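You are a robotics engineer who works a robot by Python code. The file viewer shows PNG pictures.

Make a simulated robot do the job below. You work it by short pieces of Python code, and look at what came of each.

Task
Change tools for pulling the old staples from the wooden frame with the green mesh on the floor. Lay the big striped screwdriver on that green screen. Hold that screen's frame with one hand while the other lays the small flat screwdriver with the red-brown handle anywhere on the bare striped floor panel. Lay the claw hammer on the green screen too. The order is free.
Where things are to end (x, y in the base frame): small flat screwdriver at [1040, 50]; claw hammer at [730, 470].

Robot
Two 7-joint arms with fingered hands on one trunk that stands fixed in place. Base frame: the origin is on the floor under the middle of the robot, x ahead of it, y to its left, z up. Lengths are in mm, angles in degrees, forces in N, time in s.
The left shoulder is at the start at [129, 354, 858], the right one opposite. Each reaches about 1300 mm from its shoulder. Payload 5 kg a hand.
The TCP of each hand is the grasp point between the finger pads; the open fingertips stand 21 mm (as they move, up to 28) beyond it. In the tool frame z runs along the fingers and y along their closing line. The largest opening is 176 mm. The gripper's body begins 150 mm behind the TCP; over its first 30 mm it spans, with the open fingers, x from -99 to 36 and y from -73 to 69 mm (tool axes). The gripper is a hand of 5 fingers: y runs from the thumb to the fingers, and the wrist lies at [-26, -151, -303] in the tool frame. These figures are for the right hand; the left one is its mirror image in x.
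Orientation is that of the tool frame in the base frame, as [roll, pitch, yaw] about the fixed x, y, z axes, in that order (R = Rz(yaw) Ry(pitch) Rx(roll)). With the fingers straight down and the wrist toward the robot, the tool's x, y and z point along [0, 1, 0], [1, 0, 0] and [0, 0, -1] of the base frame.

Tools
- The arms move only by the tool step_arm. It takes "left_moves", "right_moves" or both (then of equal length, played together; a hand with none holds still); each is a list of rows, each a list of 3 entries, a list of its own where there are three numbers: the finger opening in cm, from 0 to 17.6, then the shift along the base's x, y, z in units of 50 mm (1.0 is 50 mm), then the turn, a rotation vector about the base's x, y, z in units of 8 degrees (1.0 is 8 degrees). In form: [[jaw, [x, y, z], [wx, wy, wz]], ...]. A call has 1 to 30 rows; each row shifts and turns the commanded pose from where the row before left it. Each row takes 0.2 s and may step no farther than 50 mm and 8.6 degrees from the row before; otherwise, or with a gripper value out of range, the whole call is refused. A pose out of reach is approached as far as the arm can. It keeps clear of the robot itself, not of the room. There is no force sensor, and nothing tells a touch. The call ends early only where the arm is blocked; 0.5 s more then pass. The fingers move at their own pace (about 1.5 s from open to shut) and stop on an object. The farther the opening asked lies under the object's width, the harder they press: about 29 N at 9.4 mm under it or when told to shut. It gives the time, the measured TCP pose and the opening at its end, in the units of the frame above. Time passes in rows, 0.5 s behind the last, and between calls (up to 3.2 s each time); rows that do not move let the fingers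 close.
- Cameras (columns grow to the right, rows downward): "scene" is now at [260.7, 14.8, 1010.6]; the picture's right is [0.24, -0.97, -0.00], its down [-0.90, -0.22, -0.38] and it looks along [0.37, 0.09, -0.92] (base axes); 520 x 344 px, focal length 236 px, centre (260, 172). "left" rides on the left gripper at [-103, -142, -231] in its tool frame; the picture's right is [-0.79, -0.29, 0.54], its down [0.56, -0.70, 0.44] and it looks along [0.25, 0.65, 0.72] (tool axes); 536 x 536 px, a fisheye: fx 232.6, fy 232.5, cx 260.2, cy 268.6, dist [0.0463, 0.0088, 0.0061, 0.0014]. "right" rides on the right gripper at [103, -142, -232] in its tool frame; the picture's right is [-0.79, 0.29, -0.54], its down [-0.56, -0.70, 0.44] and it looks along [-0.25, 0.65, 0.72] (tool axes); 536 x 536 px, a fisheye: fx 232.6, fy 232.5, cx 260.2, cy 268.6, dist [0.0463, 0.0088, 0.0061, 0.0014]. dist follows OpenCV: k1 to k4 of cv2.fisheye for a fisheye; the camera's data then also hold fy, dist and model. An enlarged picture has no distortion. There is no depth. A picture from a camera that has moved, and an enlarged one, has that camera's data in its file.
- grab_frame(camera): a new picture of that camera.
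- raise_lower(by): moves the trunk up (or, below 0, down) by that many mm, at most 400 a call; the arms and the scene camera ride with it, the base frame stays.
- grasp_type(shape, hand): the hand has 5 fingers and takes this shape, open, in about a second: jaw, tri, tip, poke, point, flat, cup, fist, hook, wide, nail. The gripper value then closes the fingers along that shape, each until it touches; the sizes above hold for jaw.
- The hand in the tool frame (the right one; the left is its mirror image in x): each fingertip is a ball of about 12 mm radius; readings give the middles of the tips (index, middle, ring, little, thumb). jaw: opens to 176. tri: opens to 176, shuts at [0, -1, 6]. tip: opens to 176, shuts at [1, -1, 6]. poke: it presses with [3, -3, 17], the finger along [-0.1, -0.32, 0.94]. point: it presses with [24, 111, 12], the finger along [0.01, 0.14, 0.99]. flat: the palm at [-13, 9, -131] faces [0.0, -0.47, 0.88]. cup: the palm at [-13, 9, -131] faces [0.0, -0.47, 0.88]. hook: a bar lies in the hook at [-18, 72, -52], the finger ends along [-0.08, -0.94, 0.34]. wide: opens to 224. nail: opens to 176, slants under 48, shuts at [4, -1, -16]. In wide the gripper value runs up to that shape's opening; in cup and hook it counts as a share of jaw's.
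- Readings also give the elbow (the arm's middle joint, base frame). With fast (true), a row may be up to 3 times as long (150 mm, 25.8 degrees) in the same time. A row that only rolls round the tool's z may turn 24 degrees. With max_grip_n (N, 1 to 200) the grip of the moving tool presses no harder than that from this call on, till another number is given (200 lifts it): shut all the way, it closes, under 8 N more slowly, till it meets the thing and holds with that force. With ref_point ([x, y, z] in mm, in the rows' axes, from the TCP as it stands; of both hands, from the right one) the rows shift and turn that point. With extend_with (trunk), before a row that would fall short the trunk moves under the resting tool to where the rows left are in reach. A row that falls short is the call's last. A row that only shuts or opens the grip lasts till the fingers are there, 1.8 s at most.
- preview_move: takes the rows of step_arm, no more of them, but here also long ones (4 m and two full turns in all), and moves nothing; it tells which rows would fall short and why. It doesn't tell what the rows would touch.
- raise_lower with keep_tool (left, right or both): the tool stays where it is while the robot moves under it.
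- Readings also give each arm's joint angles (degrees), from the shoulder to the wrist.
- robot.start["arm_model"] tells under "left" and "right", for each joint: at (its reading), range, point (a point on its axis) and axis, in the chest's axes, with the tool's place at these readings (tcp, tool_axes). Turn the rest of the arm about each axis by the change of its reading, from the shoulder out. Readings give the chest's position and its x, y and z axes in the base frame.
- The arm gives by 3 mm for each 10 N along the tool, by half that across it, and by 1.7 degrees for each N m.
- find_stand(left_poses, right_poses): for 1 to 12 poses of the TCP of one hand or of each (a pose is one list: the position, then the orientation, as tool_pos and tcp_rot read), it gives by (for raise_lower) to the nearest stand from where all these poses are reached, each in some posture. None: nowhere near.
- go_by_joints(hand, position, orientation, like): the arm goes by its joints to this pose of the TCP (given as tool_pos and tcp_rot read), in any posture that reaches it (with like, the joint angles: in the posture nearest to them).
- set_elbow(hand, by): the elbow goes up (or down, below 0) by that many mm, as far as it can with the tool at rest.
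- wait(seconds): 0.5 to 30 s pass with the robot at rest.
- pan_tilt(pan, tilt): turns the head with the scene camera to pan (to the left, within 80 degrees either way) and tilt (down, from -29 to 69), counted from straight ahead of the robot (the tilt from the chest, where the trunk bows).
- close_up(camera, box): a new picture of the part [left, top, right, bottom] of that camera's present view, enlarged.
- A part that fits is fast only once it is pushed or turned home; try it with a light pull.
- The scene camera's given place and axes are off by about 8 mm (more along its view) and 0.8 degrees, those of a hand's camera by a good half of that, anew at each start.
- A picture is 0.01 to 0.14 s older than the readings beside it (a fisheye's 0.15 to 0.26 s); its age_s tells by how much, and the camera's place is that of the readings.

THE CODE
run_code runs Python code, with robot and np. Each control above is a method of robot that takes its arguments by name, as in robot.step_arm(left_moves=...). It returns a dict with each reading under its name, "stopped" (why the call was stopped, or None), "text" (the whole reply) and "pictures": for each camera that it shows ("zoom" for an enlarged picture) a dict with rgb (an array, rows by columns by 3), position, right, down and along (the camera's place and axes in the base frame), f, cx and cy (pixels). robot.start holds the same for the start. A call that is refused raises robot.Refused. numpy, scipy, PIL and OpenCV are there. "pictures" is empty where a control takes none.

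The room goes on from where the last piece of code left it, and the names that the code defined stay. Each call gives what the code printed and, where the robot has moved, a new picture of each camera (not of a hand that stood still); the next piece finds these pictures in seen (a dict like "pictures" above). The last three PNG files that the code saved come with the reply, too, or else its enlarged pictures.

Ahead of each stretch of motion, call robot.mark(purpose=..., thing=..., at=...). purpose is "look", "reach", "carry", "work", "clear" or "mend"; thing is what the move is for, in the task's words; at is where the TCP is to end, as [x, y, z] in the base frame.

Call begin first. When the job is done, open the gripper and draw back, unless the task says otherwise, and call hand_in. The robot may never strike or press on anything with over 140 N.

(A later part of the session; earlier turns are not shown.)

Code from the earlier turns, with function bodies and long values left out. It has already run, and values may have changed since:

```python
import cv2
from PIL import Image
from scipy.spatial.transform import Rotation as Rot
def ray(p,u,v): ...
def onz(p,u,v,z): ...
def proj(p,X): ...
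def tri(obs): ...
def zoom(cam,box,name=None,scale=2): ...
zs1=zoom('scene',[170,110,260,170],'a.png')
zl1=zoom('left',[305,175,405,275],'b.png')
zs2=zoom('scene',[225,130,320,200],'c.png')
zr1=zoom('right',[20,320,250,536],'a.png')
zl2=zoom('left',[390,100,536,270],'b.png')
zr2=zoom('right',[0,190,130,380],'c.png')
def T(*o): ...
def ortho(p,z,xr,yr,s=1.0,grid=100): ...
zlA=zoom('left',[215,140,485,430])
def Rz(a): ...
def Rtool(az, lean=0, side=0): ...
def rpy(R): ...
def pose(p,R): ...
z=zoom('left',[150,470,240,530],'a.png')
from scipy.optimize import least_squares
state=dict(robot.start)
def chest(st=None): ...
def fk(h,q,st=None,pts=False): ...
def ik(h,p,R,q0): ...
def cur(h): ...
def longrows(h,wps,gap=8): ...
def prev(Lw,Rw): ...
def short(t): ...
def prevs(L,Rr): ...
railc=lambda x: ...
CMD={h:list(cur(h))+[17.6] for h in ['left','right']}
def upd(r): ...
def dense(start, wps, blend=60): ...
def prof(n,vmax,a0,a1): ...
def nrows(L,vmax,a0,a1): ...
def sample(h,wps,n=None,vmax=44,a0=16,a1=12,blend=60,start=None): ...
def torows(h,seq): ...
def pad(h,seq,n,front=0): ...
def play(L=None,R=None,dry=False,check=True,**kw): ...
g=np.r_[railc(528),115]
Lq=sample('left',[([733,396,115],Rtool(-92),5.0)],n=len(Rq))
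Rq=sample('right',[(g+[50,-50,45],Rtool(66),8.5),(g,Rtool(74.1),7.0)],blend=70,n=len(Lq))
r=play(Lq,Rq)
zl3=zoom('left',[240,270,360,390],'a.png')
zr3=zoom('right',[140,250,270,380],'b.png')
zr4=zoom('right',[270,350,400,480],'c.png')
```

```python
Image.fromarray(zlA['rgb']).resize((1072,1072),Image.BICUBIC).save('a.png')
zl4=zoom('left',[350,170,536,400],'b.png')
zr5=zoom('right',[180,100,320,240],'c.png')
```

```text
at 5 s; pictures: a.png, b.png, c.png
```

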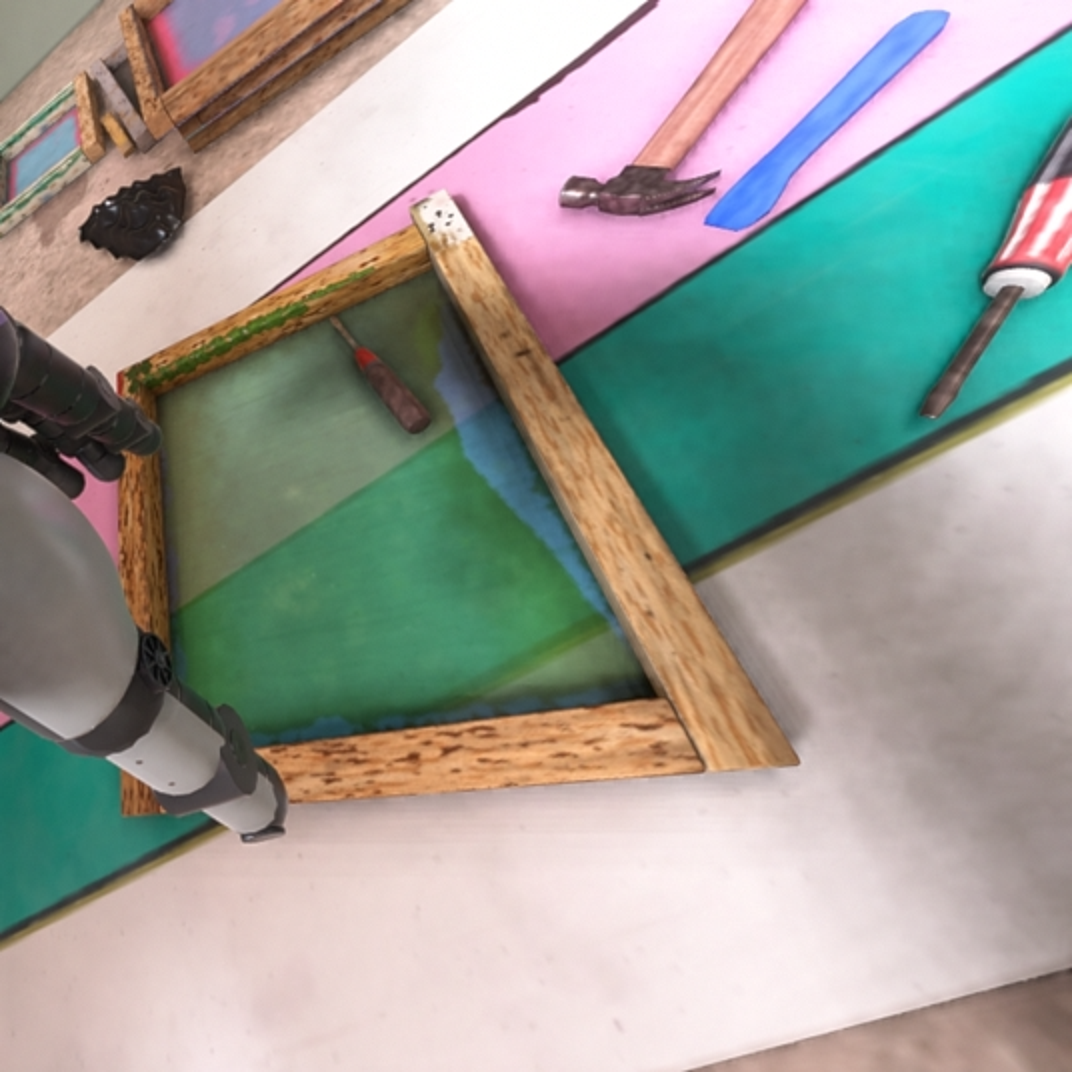

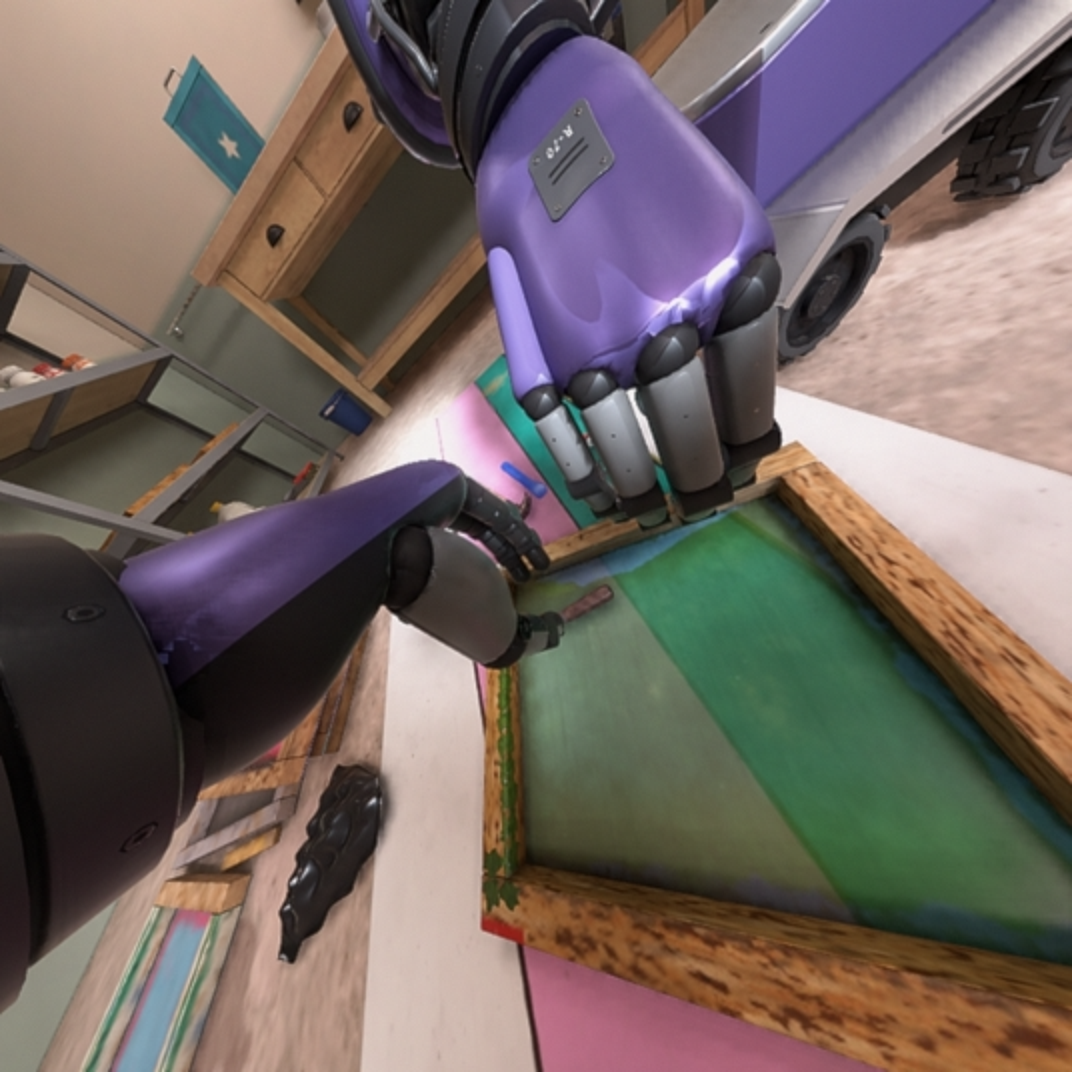

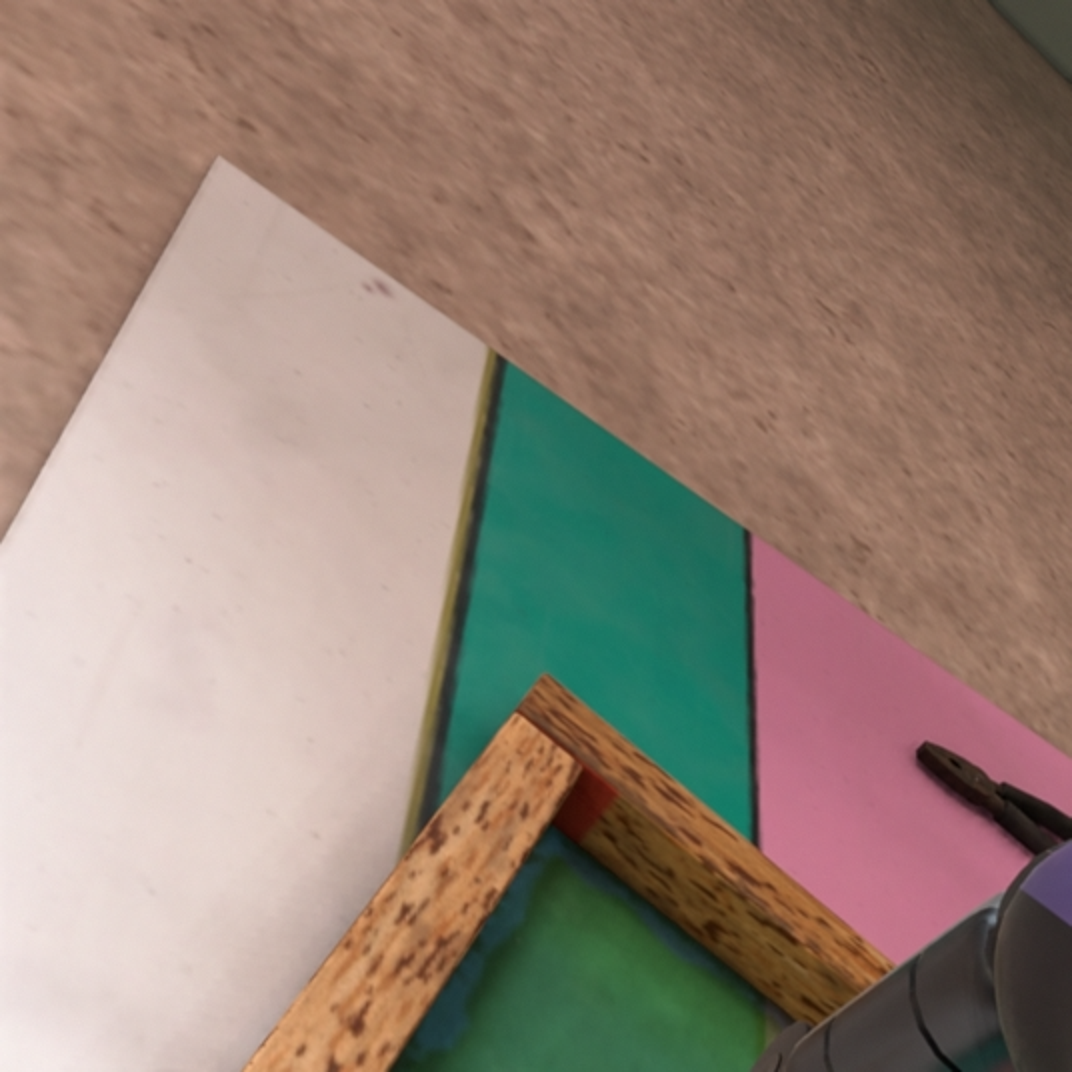

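```python
zl0c=z  # left start zoom of the panel corner
for n_,c_ in [('zs1','scene'),('zs2','scene'),('zsA','scene'),('zl1','left'),('zl2','left'),('zlA','left'),('zl3','left'),('zl4','left'),('zl0c','left'),('zr1','right'),('zr2','right'),('zr3','right'),('zr4','right'),('zr5','right')]:
    globals()[n_]['cam']=c_
OBS={
'dot':[(zs1,793,175),(zl1,554,65),(zr2,640,526),(zr4,583,305)],
'nail1':[(zs1,788,235),(zl1,649,95),(zr2,575,599),(zr4,541,319)],
'nail2':[(zs1,768,244),(zl1,639,125),(zr2,533,603),(zr4,527,297)],
'staple':[(zs1,627,170),(zl1,352,265),(zr2,384,453)],
'smalltip':[(zs1,511,191),(zl1,215,468),(zr2,214,412)],
'cornerFRi':[(zs1,786,145),(zl1,497,66),(zr2,661,489),(zr4,598,286)],
'cornerFRo':[(zs1,850,176),(zr2,733,564),(zr4,602,376)],
'knot1':[(zs1,576,494),(zl1,846,533),(zl3,408,47)],
'knot2':[(zs1,555,540),(zl1,913,599),(zl3,501,3)],
'cornerNRo':[(zlA,800,763),(zr3,243,357),(zl4,797,442)],
'cornerNRi':[(zlA,705,771),(zr3,340,231),(zl4,817,459)],
'speck':[(zlA,648,556),(zr3,724,586)],
'cornerNL':[(zlA,122,815),(zr5,545,673)],
'P_corner':[(zl0c,873,747),(zr5,219,156)],
'P_tealpink':[(zl0c,879,265),(zr5,746,529)],
'P_spot':[(zl0c,887,560),(zr5,383,288)],
'P_pinkspot':[(zs1,901,138),(zr2,846,505),(zr4,600,403)],
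'clawtip':[(zs2,396,290),(zlA,719,171),(zr1,543,415),(zr4,347,847)],
'bluecorner':[(zs2,339,313),(zlA,704,224),(zr1,464,437),(zr4,249,711)],
'bluecorner2':[(zs2,339,352),(zlA,738,231),(zr1,429,496),(zr4,199,741)],
'M_blue':[(zs1,482,464),(zl1,586,712),(zl3,515,350)],
'bigtip':[(zs2,134,639),(zl2,707,1029),(zlA,929,416)],
}
CI={'scene':0,'left':1,'right':2}
def corr(p,x):
    v=x[6*CI[p['cam']]:6*CI[p['cam']]+6]
    A=np.array([p['right'],p['down'],p['along']],float).T
    q=dict(p);q['position']=np.array(p['position'])+A@v[:3]
    B=A@Rot.from_rotvec(np.radians(v[3:])).as_matrix();q['right'],q['down'],q['along']=B.T
    return q
def BA(verbose=True):
    global XC,PT
    names=list(OBS);P0=[T(*OBS[k])[0] for k in names]
    sig=np.r_[[5,5,8,.5,.5,.5],[3,3,3,.3,.3,.3]*2]
    def f(x):
        res=[x[:18]/sig];zp=x[18]
        for i,k in enumerate(names):
            X=x[19+3*i:22+3*i]
            for p,u,v in OBS[k]:
                o,d=ray(corr(p,x),u/2,v/2);e=np.cross(X-o,d);res.append(e/(0.4+0.0008*np.linalg.norm(X-o)))
            if k.startswith('P_'):res.append([(X[2]-zp)/0.3])
        return np.concatenate(res)
    s=least_squares(f,np.r_[np.zeros(18),3,np.ravel(P0)],loss='soft_l1')
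    XC=s.x[:18];PT={k:s.x[19+3*i:22+3*i] for i,k in enumerate(names)}
    cov=np.linalg.inv(s.jac.T@s.jac);sd=np.sqrt(np.diag(cov))
    print(XC.reshape(3,6).round(2),'panel z',s.x[18].round(1),'+-',sd[18].round(1))
    if verbose:
        for i,k in enumerate(names): print(k,PT[k].round(1),sd[19+3*i:22+3*i].round(1),T(*[(corr(p,XC),u,v) for p,u,v in OBS[k]])[1])
BA()
def Z(p,u,v,z): return onz(corr(p,XC),u/2,v/2,z).round(1)
def TC(*o): return T(*[(corr(p,XC),u,v) for p,u,v in o])
print('small butt',TC((zs1,381,504),(zl1,535,865),(zl3,715,381)))
print('small neck',TC((zs1,448,343),(zl1,357,645),(zl3,365,581)))
print('small collar',TC((zs1,463,300),(zl1,314,587),(zr1,68,50)))
```

```text
[[-0.57  0.68  1.17 -0.18 -0.01  0.08]
 [ 0.38 -3.55  5.3  -0.02  0.19  0.23]
 [ 0.47  2.12 -4.82 -0.11 -0.05 -0.31]] panel z 7.9 +- 3.8
dot [855.9 268.2  41.3] [1.1 0.8 3.5] [0.4, 0.5, 0.0, 0.2]
nail1 [826.9 262.   41.5] [1.  0.7 3.5] [0.2, 0.3, 0.0, 0.1]
nail2 [820.7 269.   41.5] [1.  0.7 3.5] [0.2, 0.3, 0.3, 0.3]
staple [841.4 336.   41.8] [1.2 0.8 3.6] [0.2, 0.3, 0.2]
smalltip [834.5 389.5  17.4] [1.2 0.9 3.6] [0.2, 0.1, 0.2]
cornerFRi [870.6 275.3  39.7] [1.1 0.8 3.6] [0.3, 0.4, 0.5, 0.5]
cornerFRo [859.2 243.8  41. ] [1.7 1.2 3.8] [2.5, 5.1, 2.7]
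knot1 [691.  311.9  41.8] [0.9 0.9 3.6] [0.0, 0.6, 0.6]
knot2 [670.2 314.1  39.6] [0.8 0.9 3.6] [0.3, 0.6, 0.4]
cornerNRo [414.8 376.9  38.2] [0.8 0.7 3.4] [1.1, 0.4, 0.8]
cornerNRi [424.2 407.3  40. ] [0.8 0.8 3.4] [1.1, 0.3, 0.9]
speck [515.8 356.6  41.3] [1.  0.7 3.8] [0.0, 0.0]
cornerNL [521.7 740.6  41.1] [1.5 2.8 4.4] [0.1, 0.1]
P_corner [ 334.5 1020.8    8. ] [2.1 4.9 3.8] [0.3, 0.3]
P_tealpink [ 644.8 1021.1    7.9] [2.3 5.  3.8] [0.5, 0.5]
P_spot [ 422.  1006.7    7.9] [1.9 4.7 3.8] [0.2, 0.2]
P_pinkspot [905.2 235.4   7.9] [1.2 0.9 3.8] [0.2, 0.1, 0.4]
clawtip [717.4 129.5  25.7] [0.8 0.8 3.4] [5.5, 2.2, 1.7, 2.2]
bluecorner [699.6 153.9   6.4] [0.8 0.6 3.4] [0.3, 0.5, 0.2, 0.1]
bluecorner2 [679.6 148.9   6.5] [0.8 0.6 3.4] [0.6, 0.6, 0.2, 0.1]
M_blue [709.9 364.7   8.1] [1.  0.8 3.8] [0.2, 0.4, 0.5]
bigtip [520.1 202.7  14.6] [0.9 1.4 3.9] [0.2, 0.2, 0.4]
small butt (array([678.2, 396.4,  16.8]), [0.9, 0.4, 1.2])
small neck (array([757.1, 393.1,  16.8]), [0.2, 0.3, 0.4])
small collar (array([777.5, 391.5,  19.1]), [0.9, 1.0, 1.4])
at 5 s; pictures: none, as the robot has not moved
```

```python
def hp(im):
    g=cv2.cvtColor(im,cv2.COLOR_RGB2GRAY).astype(np.float32);return cv2.GaussianBlur(g,(0,0),1.2)-cv2.GaussianBlur(g,(0,0),8)
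xr,yr=(230,700),(1040,1300)
best=[]
for zz in np.arange(-6,14,1.0):
    a=hp(ortho(corr(zl0c,XC),zz,xr,yr,1,0));b=hp(ortho(corr(zr5,XC),zz,xr,yr,1,0))
    best.append((zz,round(float(np.corrcoef(a[20:-20,20:-20].ravel(),b[20:-20,20:-20].ravel())[0,1]),3)))
print(best)
a=ortho(corr(zl0c,XC),5,(200,750),(900,1350),1.2,0);b=ortho(corr(zr5,XC),5,(200,750),(900,1350),1.2,0)
Image.fromarray(np.hstack([a,b])).save('a.png')
# own fingertips in the left view
p,Rm=cur('left');tips=np.array(state['left_fingertips'])@Rm.T+p
print((proj(corr(zl3,XC),tips)*2).round(0),(proj(zl3,tips)*2).round(0))
```

```text
[(np.float64(-6.0), 0.041), (np.float64(-5.0), 0.092), (np.float64(-4.0), 0.15), (np.float64(-3.0), 0.211), (np.float64(-2.0), 0.27), (np.float64(-1.0), 0.323), (np.float64(0.0), 0.363), (np.float64(1.0), 0.386), (np.float64(2.0), 0.387), (np.float64(3.0), 0.367), (np.float64(4.0), 0.33), (np.float64(5.0), 0.278), (np.float64(6.0), 0.219), (np.float64(7.0), 0.158), (np.float64(8.0), 0.101), (np.float64(9.0), 0.051), (np.float64(10.0), 0.01), (np.float64(11.0), -0.021), (np.float64(12.0), -0.043), (np.float64(13.0), -0.056)]
[[ 221.  171.]
 [  81.  272.]
 [-496.  437.]
 [-701.  522.]
 [ 298.  629.]] [[ 228.  148.]
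 [  90.  248.]
 [-472.  394.]
 [-671.  475.]
 [ 301.  593.]]
at 5 s; pictures: a.png
```

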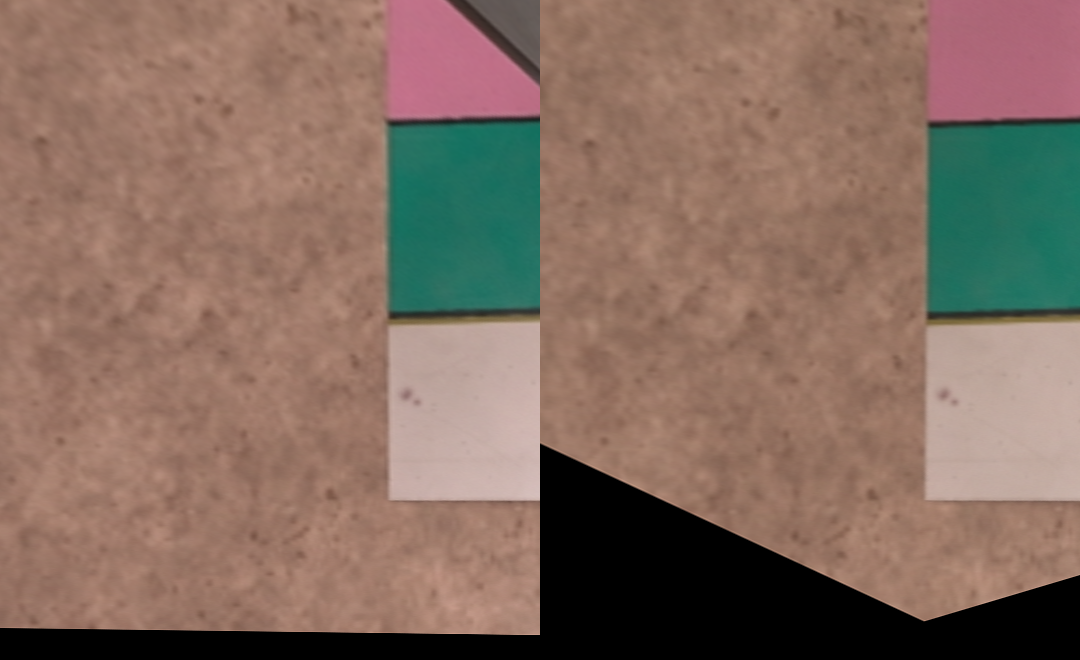

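```python
robot.mark(purpose='reach',thing='frame of the green screen (right hand), small flat screwdriver (left hand)',at=[528,360,33])
Lq=sample('left',[([732,394.0,26.5],Rtool(-92.5),4.6)],a0=14,a1=7)
Rq=sample('right',[([528.5,360,33],Rtool(73.5),6.0)],a0=14,a1=7,n=len(Lq))
r=play(Lq,Rq)
```

```text
6 rows; stopped: None clock 7.1
left [732.  393.3  28.2] [-180.0, 0.1, -2.8] err [ 0.  -0.7  1.7] [ 0.   0.1 -0.3] gap 48.2 elbow [332.1, 627.6, 491.5]
   tips [[715.0, 358.0, 21.0], [746.0, 357.0, 21.0], [775.0, 403.0, 124.0], [796.0, 405.0, 136.0], [734.0, 431.0, 23.0]]
right [528.1 360.   34.9] [179.9, -0.2, 163.6] err [-0.4  0.   1.9] [0.2 0.2 0.1] gap 60.3 elbow [429.7, -228.7, 479.8]
   tips [[531.0, 404.0, 29.0], [559.0, 395.0, 28.0], [586.0, 388.0, 35.0], [614.0, 384.0, 56.0], [515.0, 319.0, 29.0]]
at 7 s; pictures: scene, right, left
```

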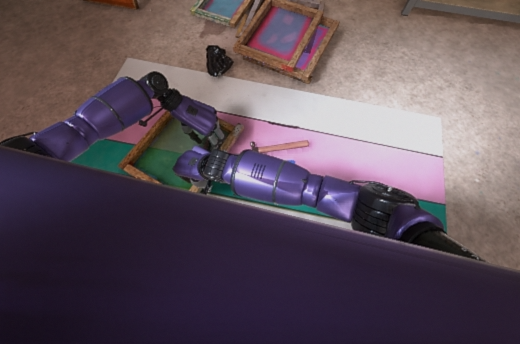

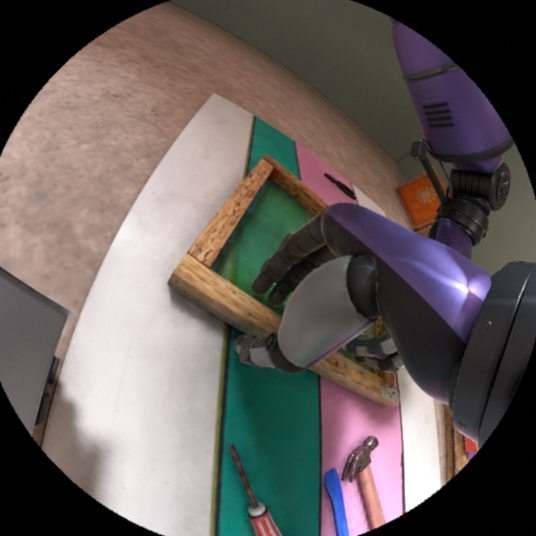

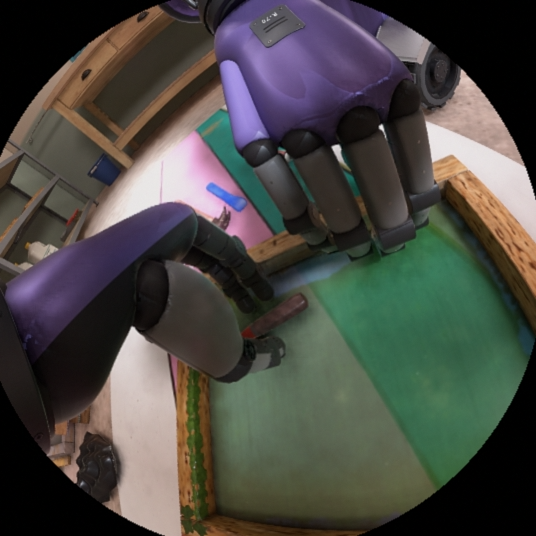

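```python
def grip(h,g,n=None):
    a={h+'_moves':[[g,[0,0,0],[0,0,0]]]}
    if n: a['max_grip_n']=n
    r=upd(robot.step_arm(**a));CMD[h][2]=g
    p,Rm=cur(h);print(h,'stopped',r['stopped'],p,state[h+'_tcp_rot'],'err',(p-CMD[h][0]).round(1),'gap',state[h+'_finger_gap'],state[h+'_fingertips'])
    return r
robot.mark(purpose='work',thing='hold the frame of the green screen',at=[528,360,33])
r=grip('right',0,20)
print(state['left_tool_pos'],state['left_finger_gap'])
zl5=zoom('left',[220,265,330,375],'a.png');zl5['cam']='left'
zr6=zoom('right',[190,250,320,380],'b.png');zr6['cam']='right'
```

```text
right stopped None [529.5 362.   35.8] [179.9, -0.1, 163.7] err [1.  2.  2.8] gap 28.6 [[11.7, 25.0, 6.4], [-18.7, 24.0, 7.8], [-47.8, 25.0, 0.7], [-74.0, 18.7, -21.1], [0.0, -33.8, 6.0]]
[731.9, 393.5, 28.2] 48.2
at 9 s; pictures: scene, right, a.png, b.png
```

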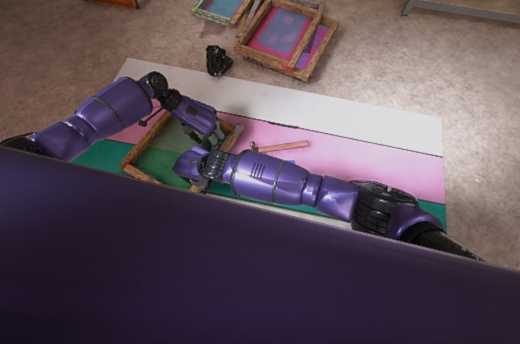

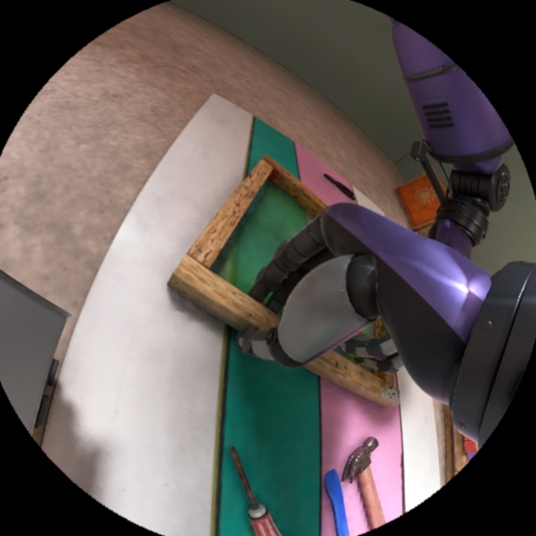

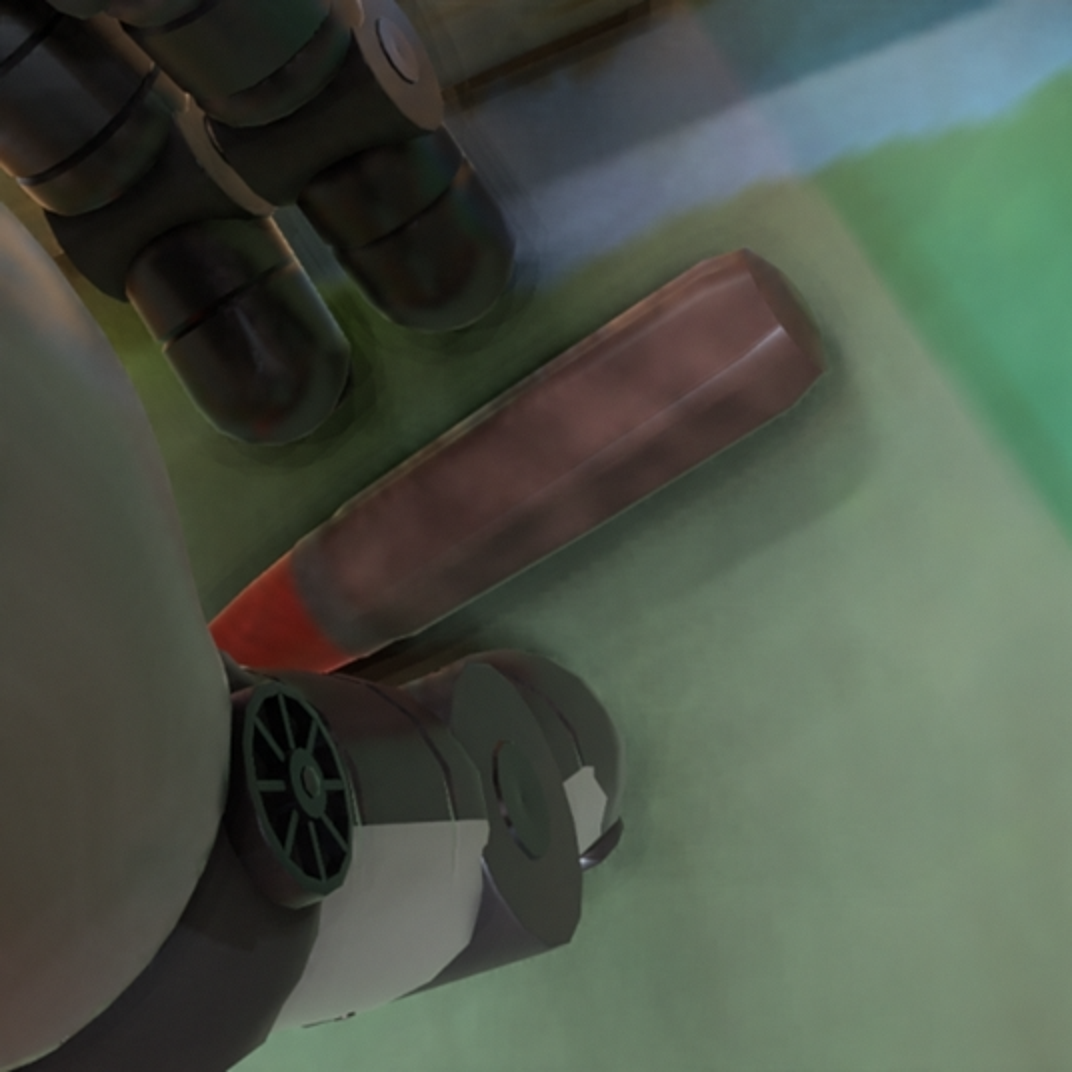

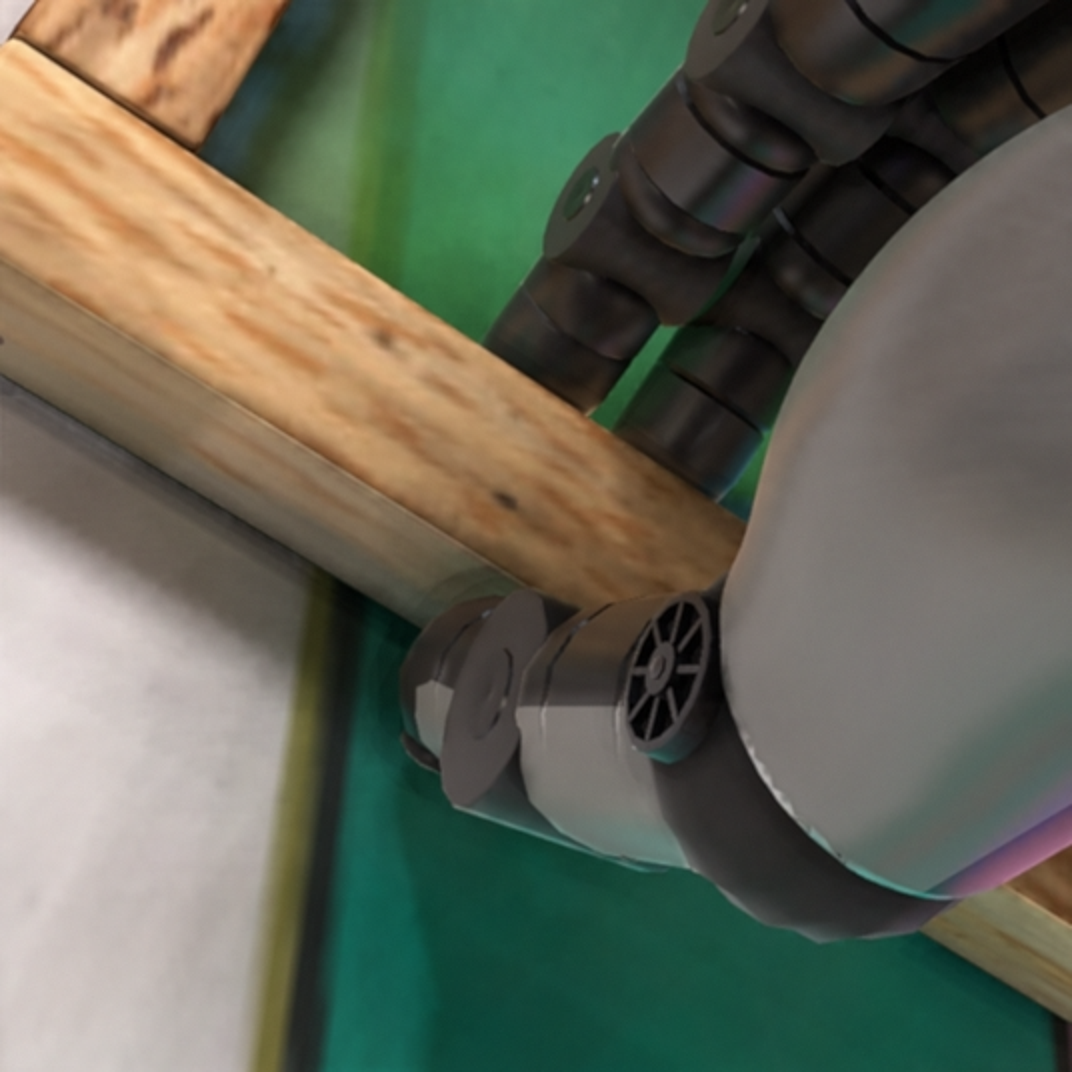

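```python
robot.mark(purpose='reach',thing='small flat screwdriver',at=[732,394,25])
r=play([(CMD['left'][0]+[0,0.3,-2.5],CMD['left'][1],3.6),(CMD['left'][0]+[0,0.3,-2.5],CMD['left'][1],0.0)],None,max_grip_n=15)
print(state['left_fingertips'])
zl6=zoom('left',[220,265,330,375],'a.png');zl6['cam']='left'
```

```text
2 rows; stopped: None clock 10.9
left [732.5 393.6  27.7] [-179.9, 0.1, -2.6] err [ 0.5 -0.7  3.7] [ 0.1  0.1 -0.1] gap 8.5 elbow [334.0, 624.5, 492.5]
   tips [[716.0, 378.0, 20.0], [747.0, 378.0, 21.0], [776.0, 403.0, 131.0], [797.0, 404.0, 141.0], [734.0, 418.0, 22.0]]
right [529.4 360.1  34.4] [179.7, -0.1, 163.9] err [0.9 0.1 1.4] [0.3 0.  0.4] gap 26.6 elbow [432.3, -225.3, 479.6]
   tips [[525.0, 386.0, 27.0], [554.0, 379.0, 27.0], [582.0, 370.0, 33.0], [607.0, 361.0, 54.0], [520.0, 331.0, 29.0]]
[[-15.6, 15.9, 7.4], [15.2, 14.6, 6.3], [43.2, -11.5, -103.3], [64.0, -13.3, -113.5], [0.3, -24.3, 6.2]]
at 11 s; pictures: scene, left, a.png
```

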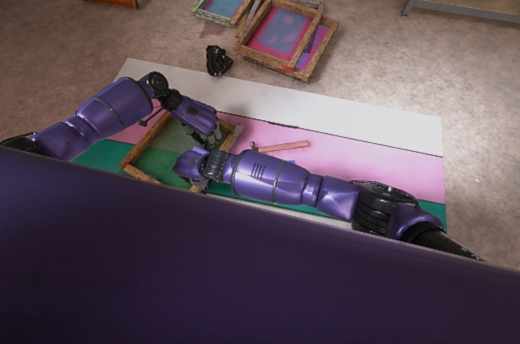

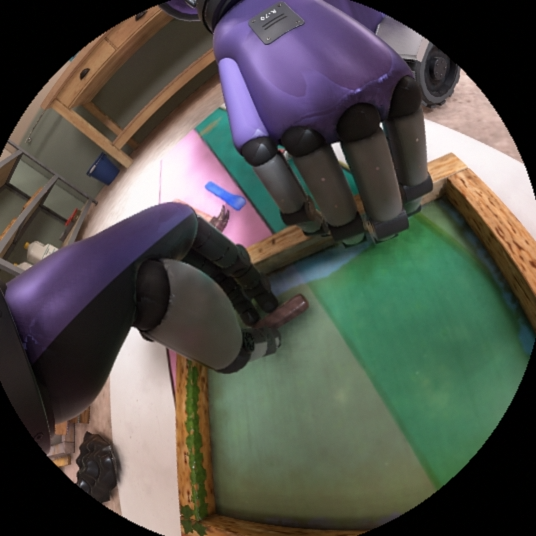

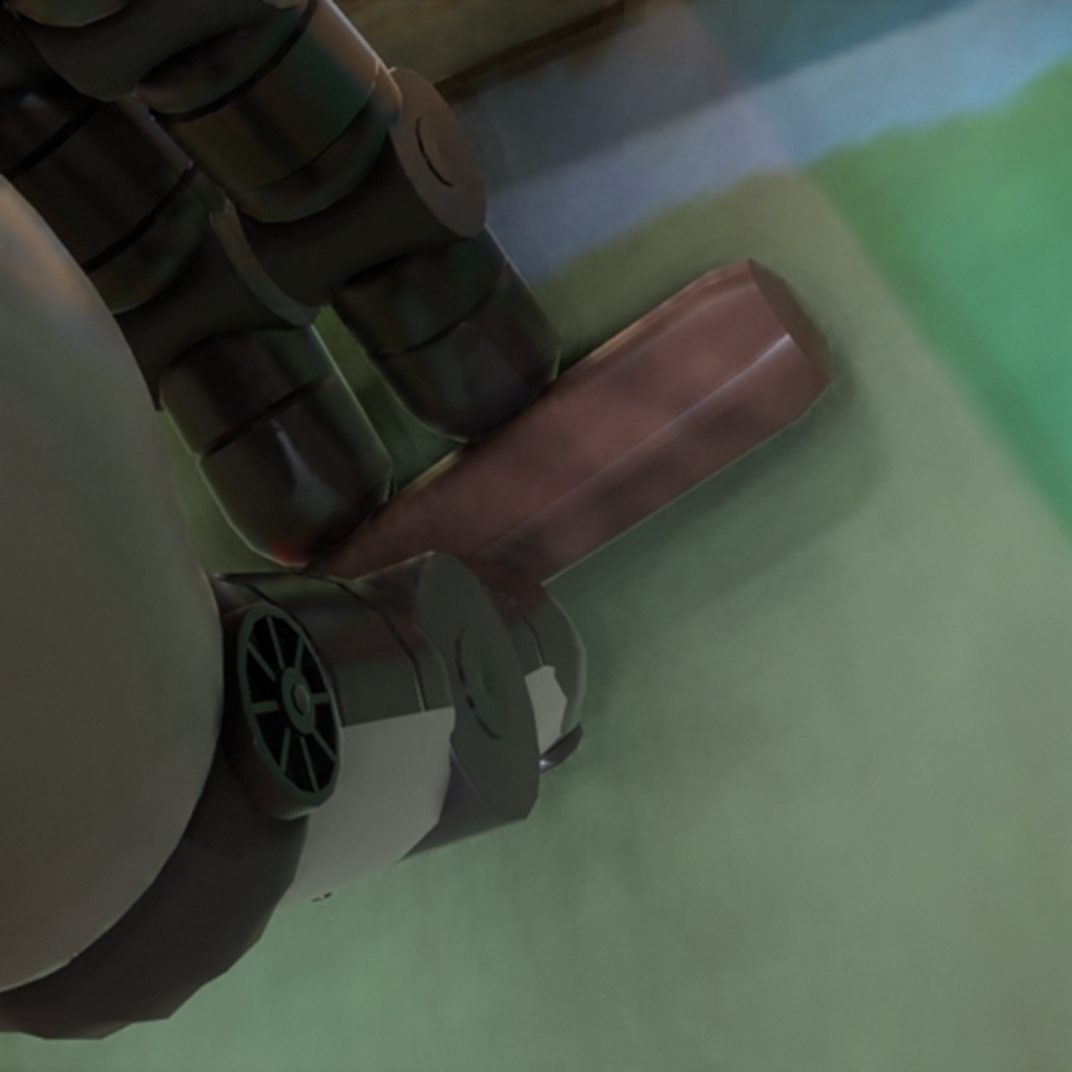

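```python
robot.mark(purpose='carry',thing='small flat screwdriver',at=[1020,15,29])
Lq=sample('left',[([738,388,95],Rtool(-92),0)],a0=7,a1=14,vmax=25)
r=play(Lq,None)
print(state['left_fingertips'])
zl7=zoom('left',[205,255,335,385],'a.png');zl7['cam']='left'
```

```text
6 rows; stopped: None clock 12.5
left [737.2 387.6  95.2] [-179.9, -0.2, -2.2] err [-0.8 -0.4  0.2] [ 0.1 -0.2 -0.2] gap 0.0 elbow [327.8, 659.1, 511.7]
   tips [[722.0, 380.0, 88.0], [752.0, 381.0, 89.0], [780.0, 400.0, 198.0], [801.0, 400.0, 209.0], [737.0, 397.0, 91.0]]
right [529.4 360.1  34.4] [179.7, -0.1, 163.9] err [0.9 0.1 1.4] [0.3 0.  0.4] gap 26.5 elbow [428.8, -226.9, 482.6]
   tips [[525.0, 386.0, 27.0], [554.0, 379.0, 27.0], [582.0, 370.0, 33.0], [607.0, 361.0, 54.0], [520.0, 331.0, 29.0]]
[[-15.1, 7.8, 7.1], [15.0, 6.2, 6.2], [42.8, -13.8, -102.6], [63.3, -14.7, -113.1], [-0.1, -9.5, 4.3]]
at 13 s; pictures: scene, left, a.png
```

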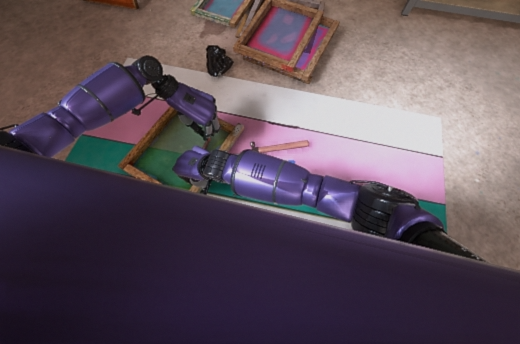

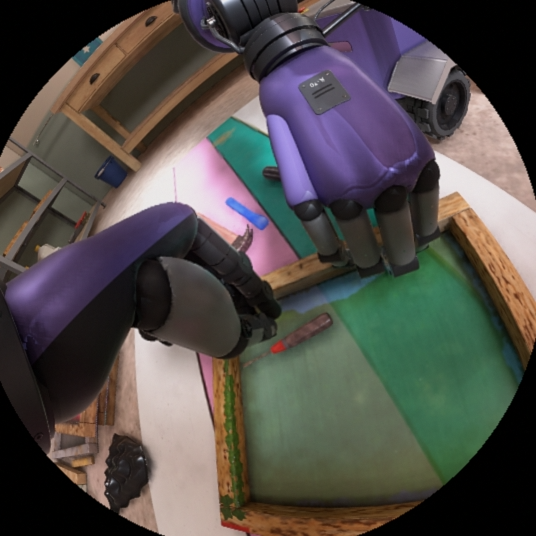

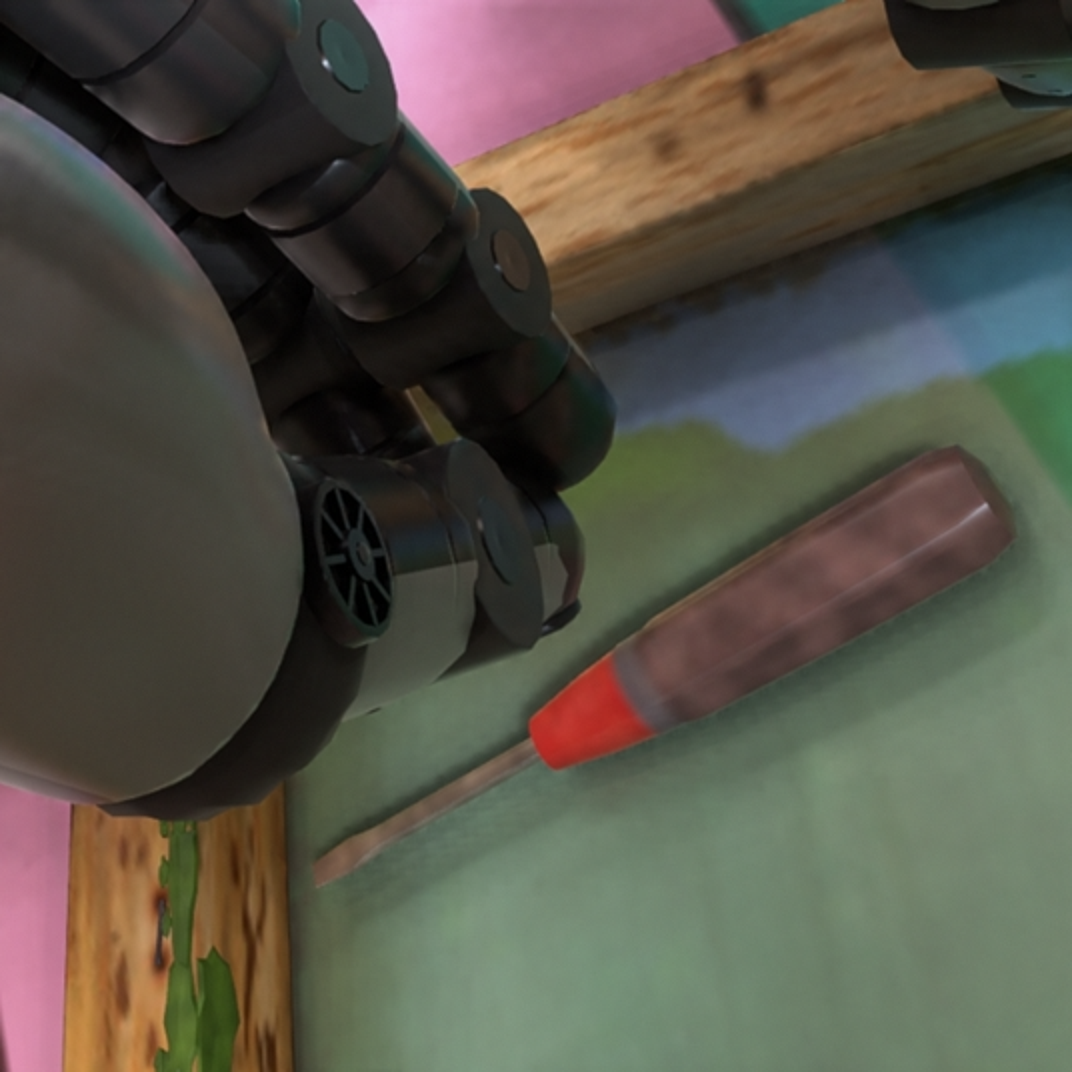

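```python
for nm,(u,v) in dict(butt=(985,495),neck=(635,694),collar=(540,742),tip=(316,873)).items(): print(nm,Z(zl7,u,v,17))
print('w',np.linalg.norm(Z(zl7,800,524,17)-Z(zl7,853,637,17)))
robot.mark(purpose='mend',thing='small flat screwdriver',at=[735,395,10])
r=upd(robot.grasp_type(shape='nail',hand='left'));CMD['left'][2]=17.6
print(state['left_tool_pos'],state['left_finger_gap'],state['left_fingertips'])
```

```text
butt [675.3 401.2  17. ]
neck [752.2 397.6  17. ]
collar [774.3 395.5  17. ]
tip [831.  393.4  17. ]
w 23.635777964771936
[735.8, 388.5, 95.2] 163.6 [[-0.8, 90.1, 7.6], [16.2, -8.2, -79.9], [43.6, -12.7, -99.5], [64.2, -12.4, -111.6], [-1.0, -99.3, 3.5]]
at 14 s; pictures: scene, left
```

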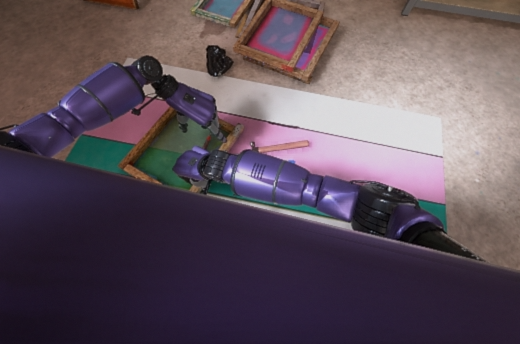

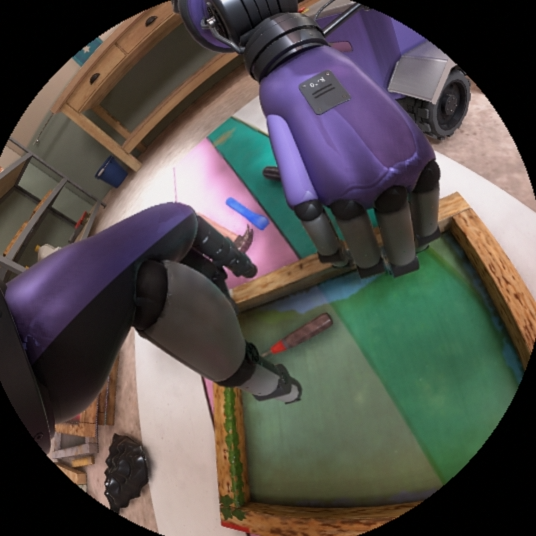

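```python
Rn=Rtool(-92.8)
seq=[(np.array([737.5,391,92.]),Rtool(-92.2),3.6),(np.array([737,395,86.]),Rtool(-92.4),3.6),(np.array([736.5,397,79.]),Rtool(-92.6),3.6),(np.array([736,398,71.]),Rn,3.6),(np.array([736,398,63.]),Rn,3.6),(np.array([736,398,55.]),Rn,3.6),(np.array([736,398,50.]),Rn,3.6)]
r=play(seq,None)
print(state['left_fingertips'])
zl8=zoom('left',[205,255,335,385],'a.png');zl8['cam']='left'
```

```text
7 rows; stopped: None clock 17.6
left [733.8 397.9  51.5] [179.8, 0.1, -2.5] err [-2.2 -0.1  1.5] [-0.2  0.1  0.3] gap 50.9 elbow [329.6, 641.0, 501.9]
   tips [[729.0, 363.0, 66.0], [750.0, 404.0, 133.0], [777.0, 409.0, 149.0], [799.0, 409.0, 159.0], [735.0, 441.0, 59.0]]
right [529.3 360.2  34.4] [179.7, -0.1, 163.9] err [0.8 0.2 1.4] [0.3 0.  0.4] gap 26.5 elbow [428.8, -226.9, 482.6]
   tips [[526.0, 385.0, 27.0], [554.0, 378.0, 27.0], [583.0, 370.0, 34.0], [607.0, 361.0, 54.0], [520.0, 331.0, 29.0]]
[[-3.2, 34.9, -14.2], [15.9, -6.1, -82.0], [42.7, -12.3, -97.5], [64.4, -13.8, -107.6], [-0.6, -42.8, -7.6]]
at 18 s; pictures: scene, left, a.png
```

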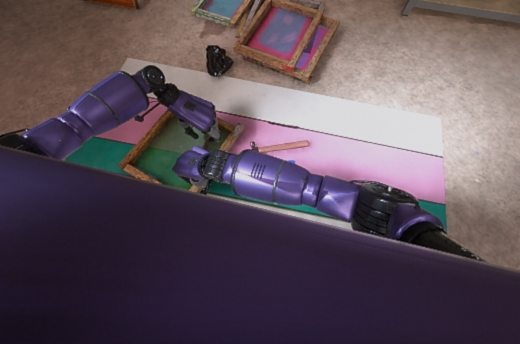

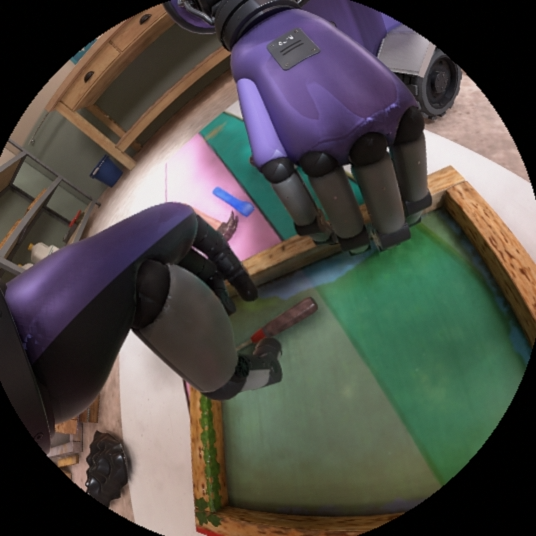

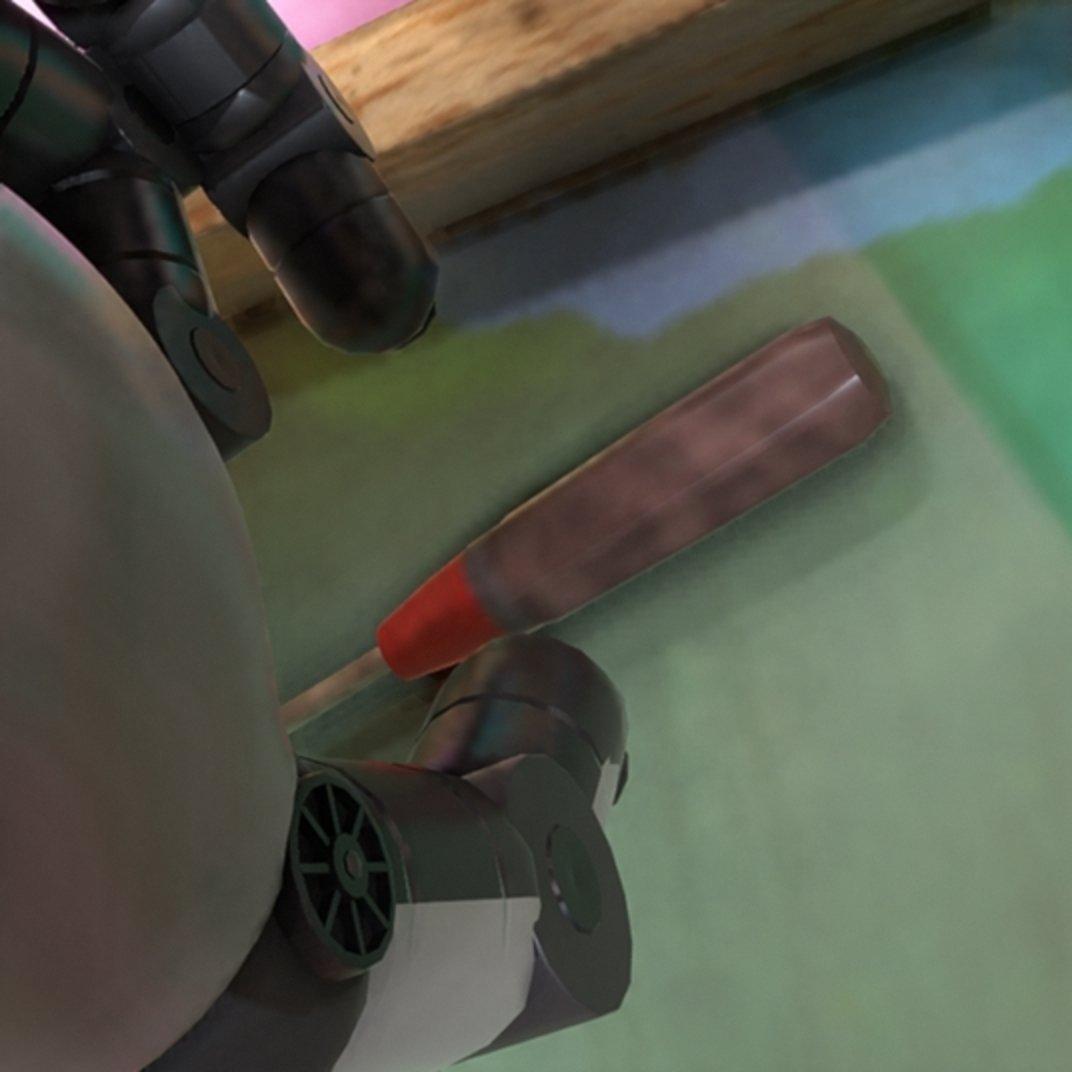

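```python
r=robot.grab_frame(camera='left');print(r['text'])
for nm,(u,v) in dict(butt=(860,364),neck=(484,594),collar=(388,655)).items(): print(nm,Z(zl8,u,v,17),Z(zl8,u,v,15))
print(TC((zl7,985,495),(zl8,860,364)),TC((zl7,635,694),(zl8,484,594)),TC((zl7,540,742),(zl8,388,655)))
zl9=zoom('left',[205,255,335,385],'a.png');zl9['cam']='left'
r=upd(robot.wait(seconds=0.5));print(state['left_tool_pos'],state['left_finger_gap'],state['left_fingertips'])
```

```text
taken
butt [675.1 400.3  17. ] [675.3 399.2  15. ]
neck [753.9 396.4  17. ] [754.7 395.3  15. ]
collar [775.9 395.7  17. ] [776.9 394.6  15. ]
(array([674.3, 404.2,  24.4]), [0.2, 0.2]) (array([747.6, 403.5,  30.4]), [0.4, 0.4]) (array([772.8, 397.9,  21.7]), [0.7, 0.7])
[733.7, 398.1, 51.3] 36.9 [[-2.7, 31.3, -13.9], [14.8, -7.4, -82.3], [44.6, -12.1, -96.8], [64.4, -13.8, -107.6], [-3.1, -32.1, -17.0]]
at 19 s; pictures: scene, left, a.png
```

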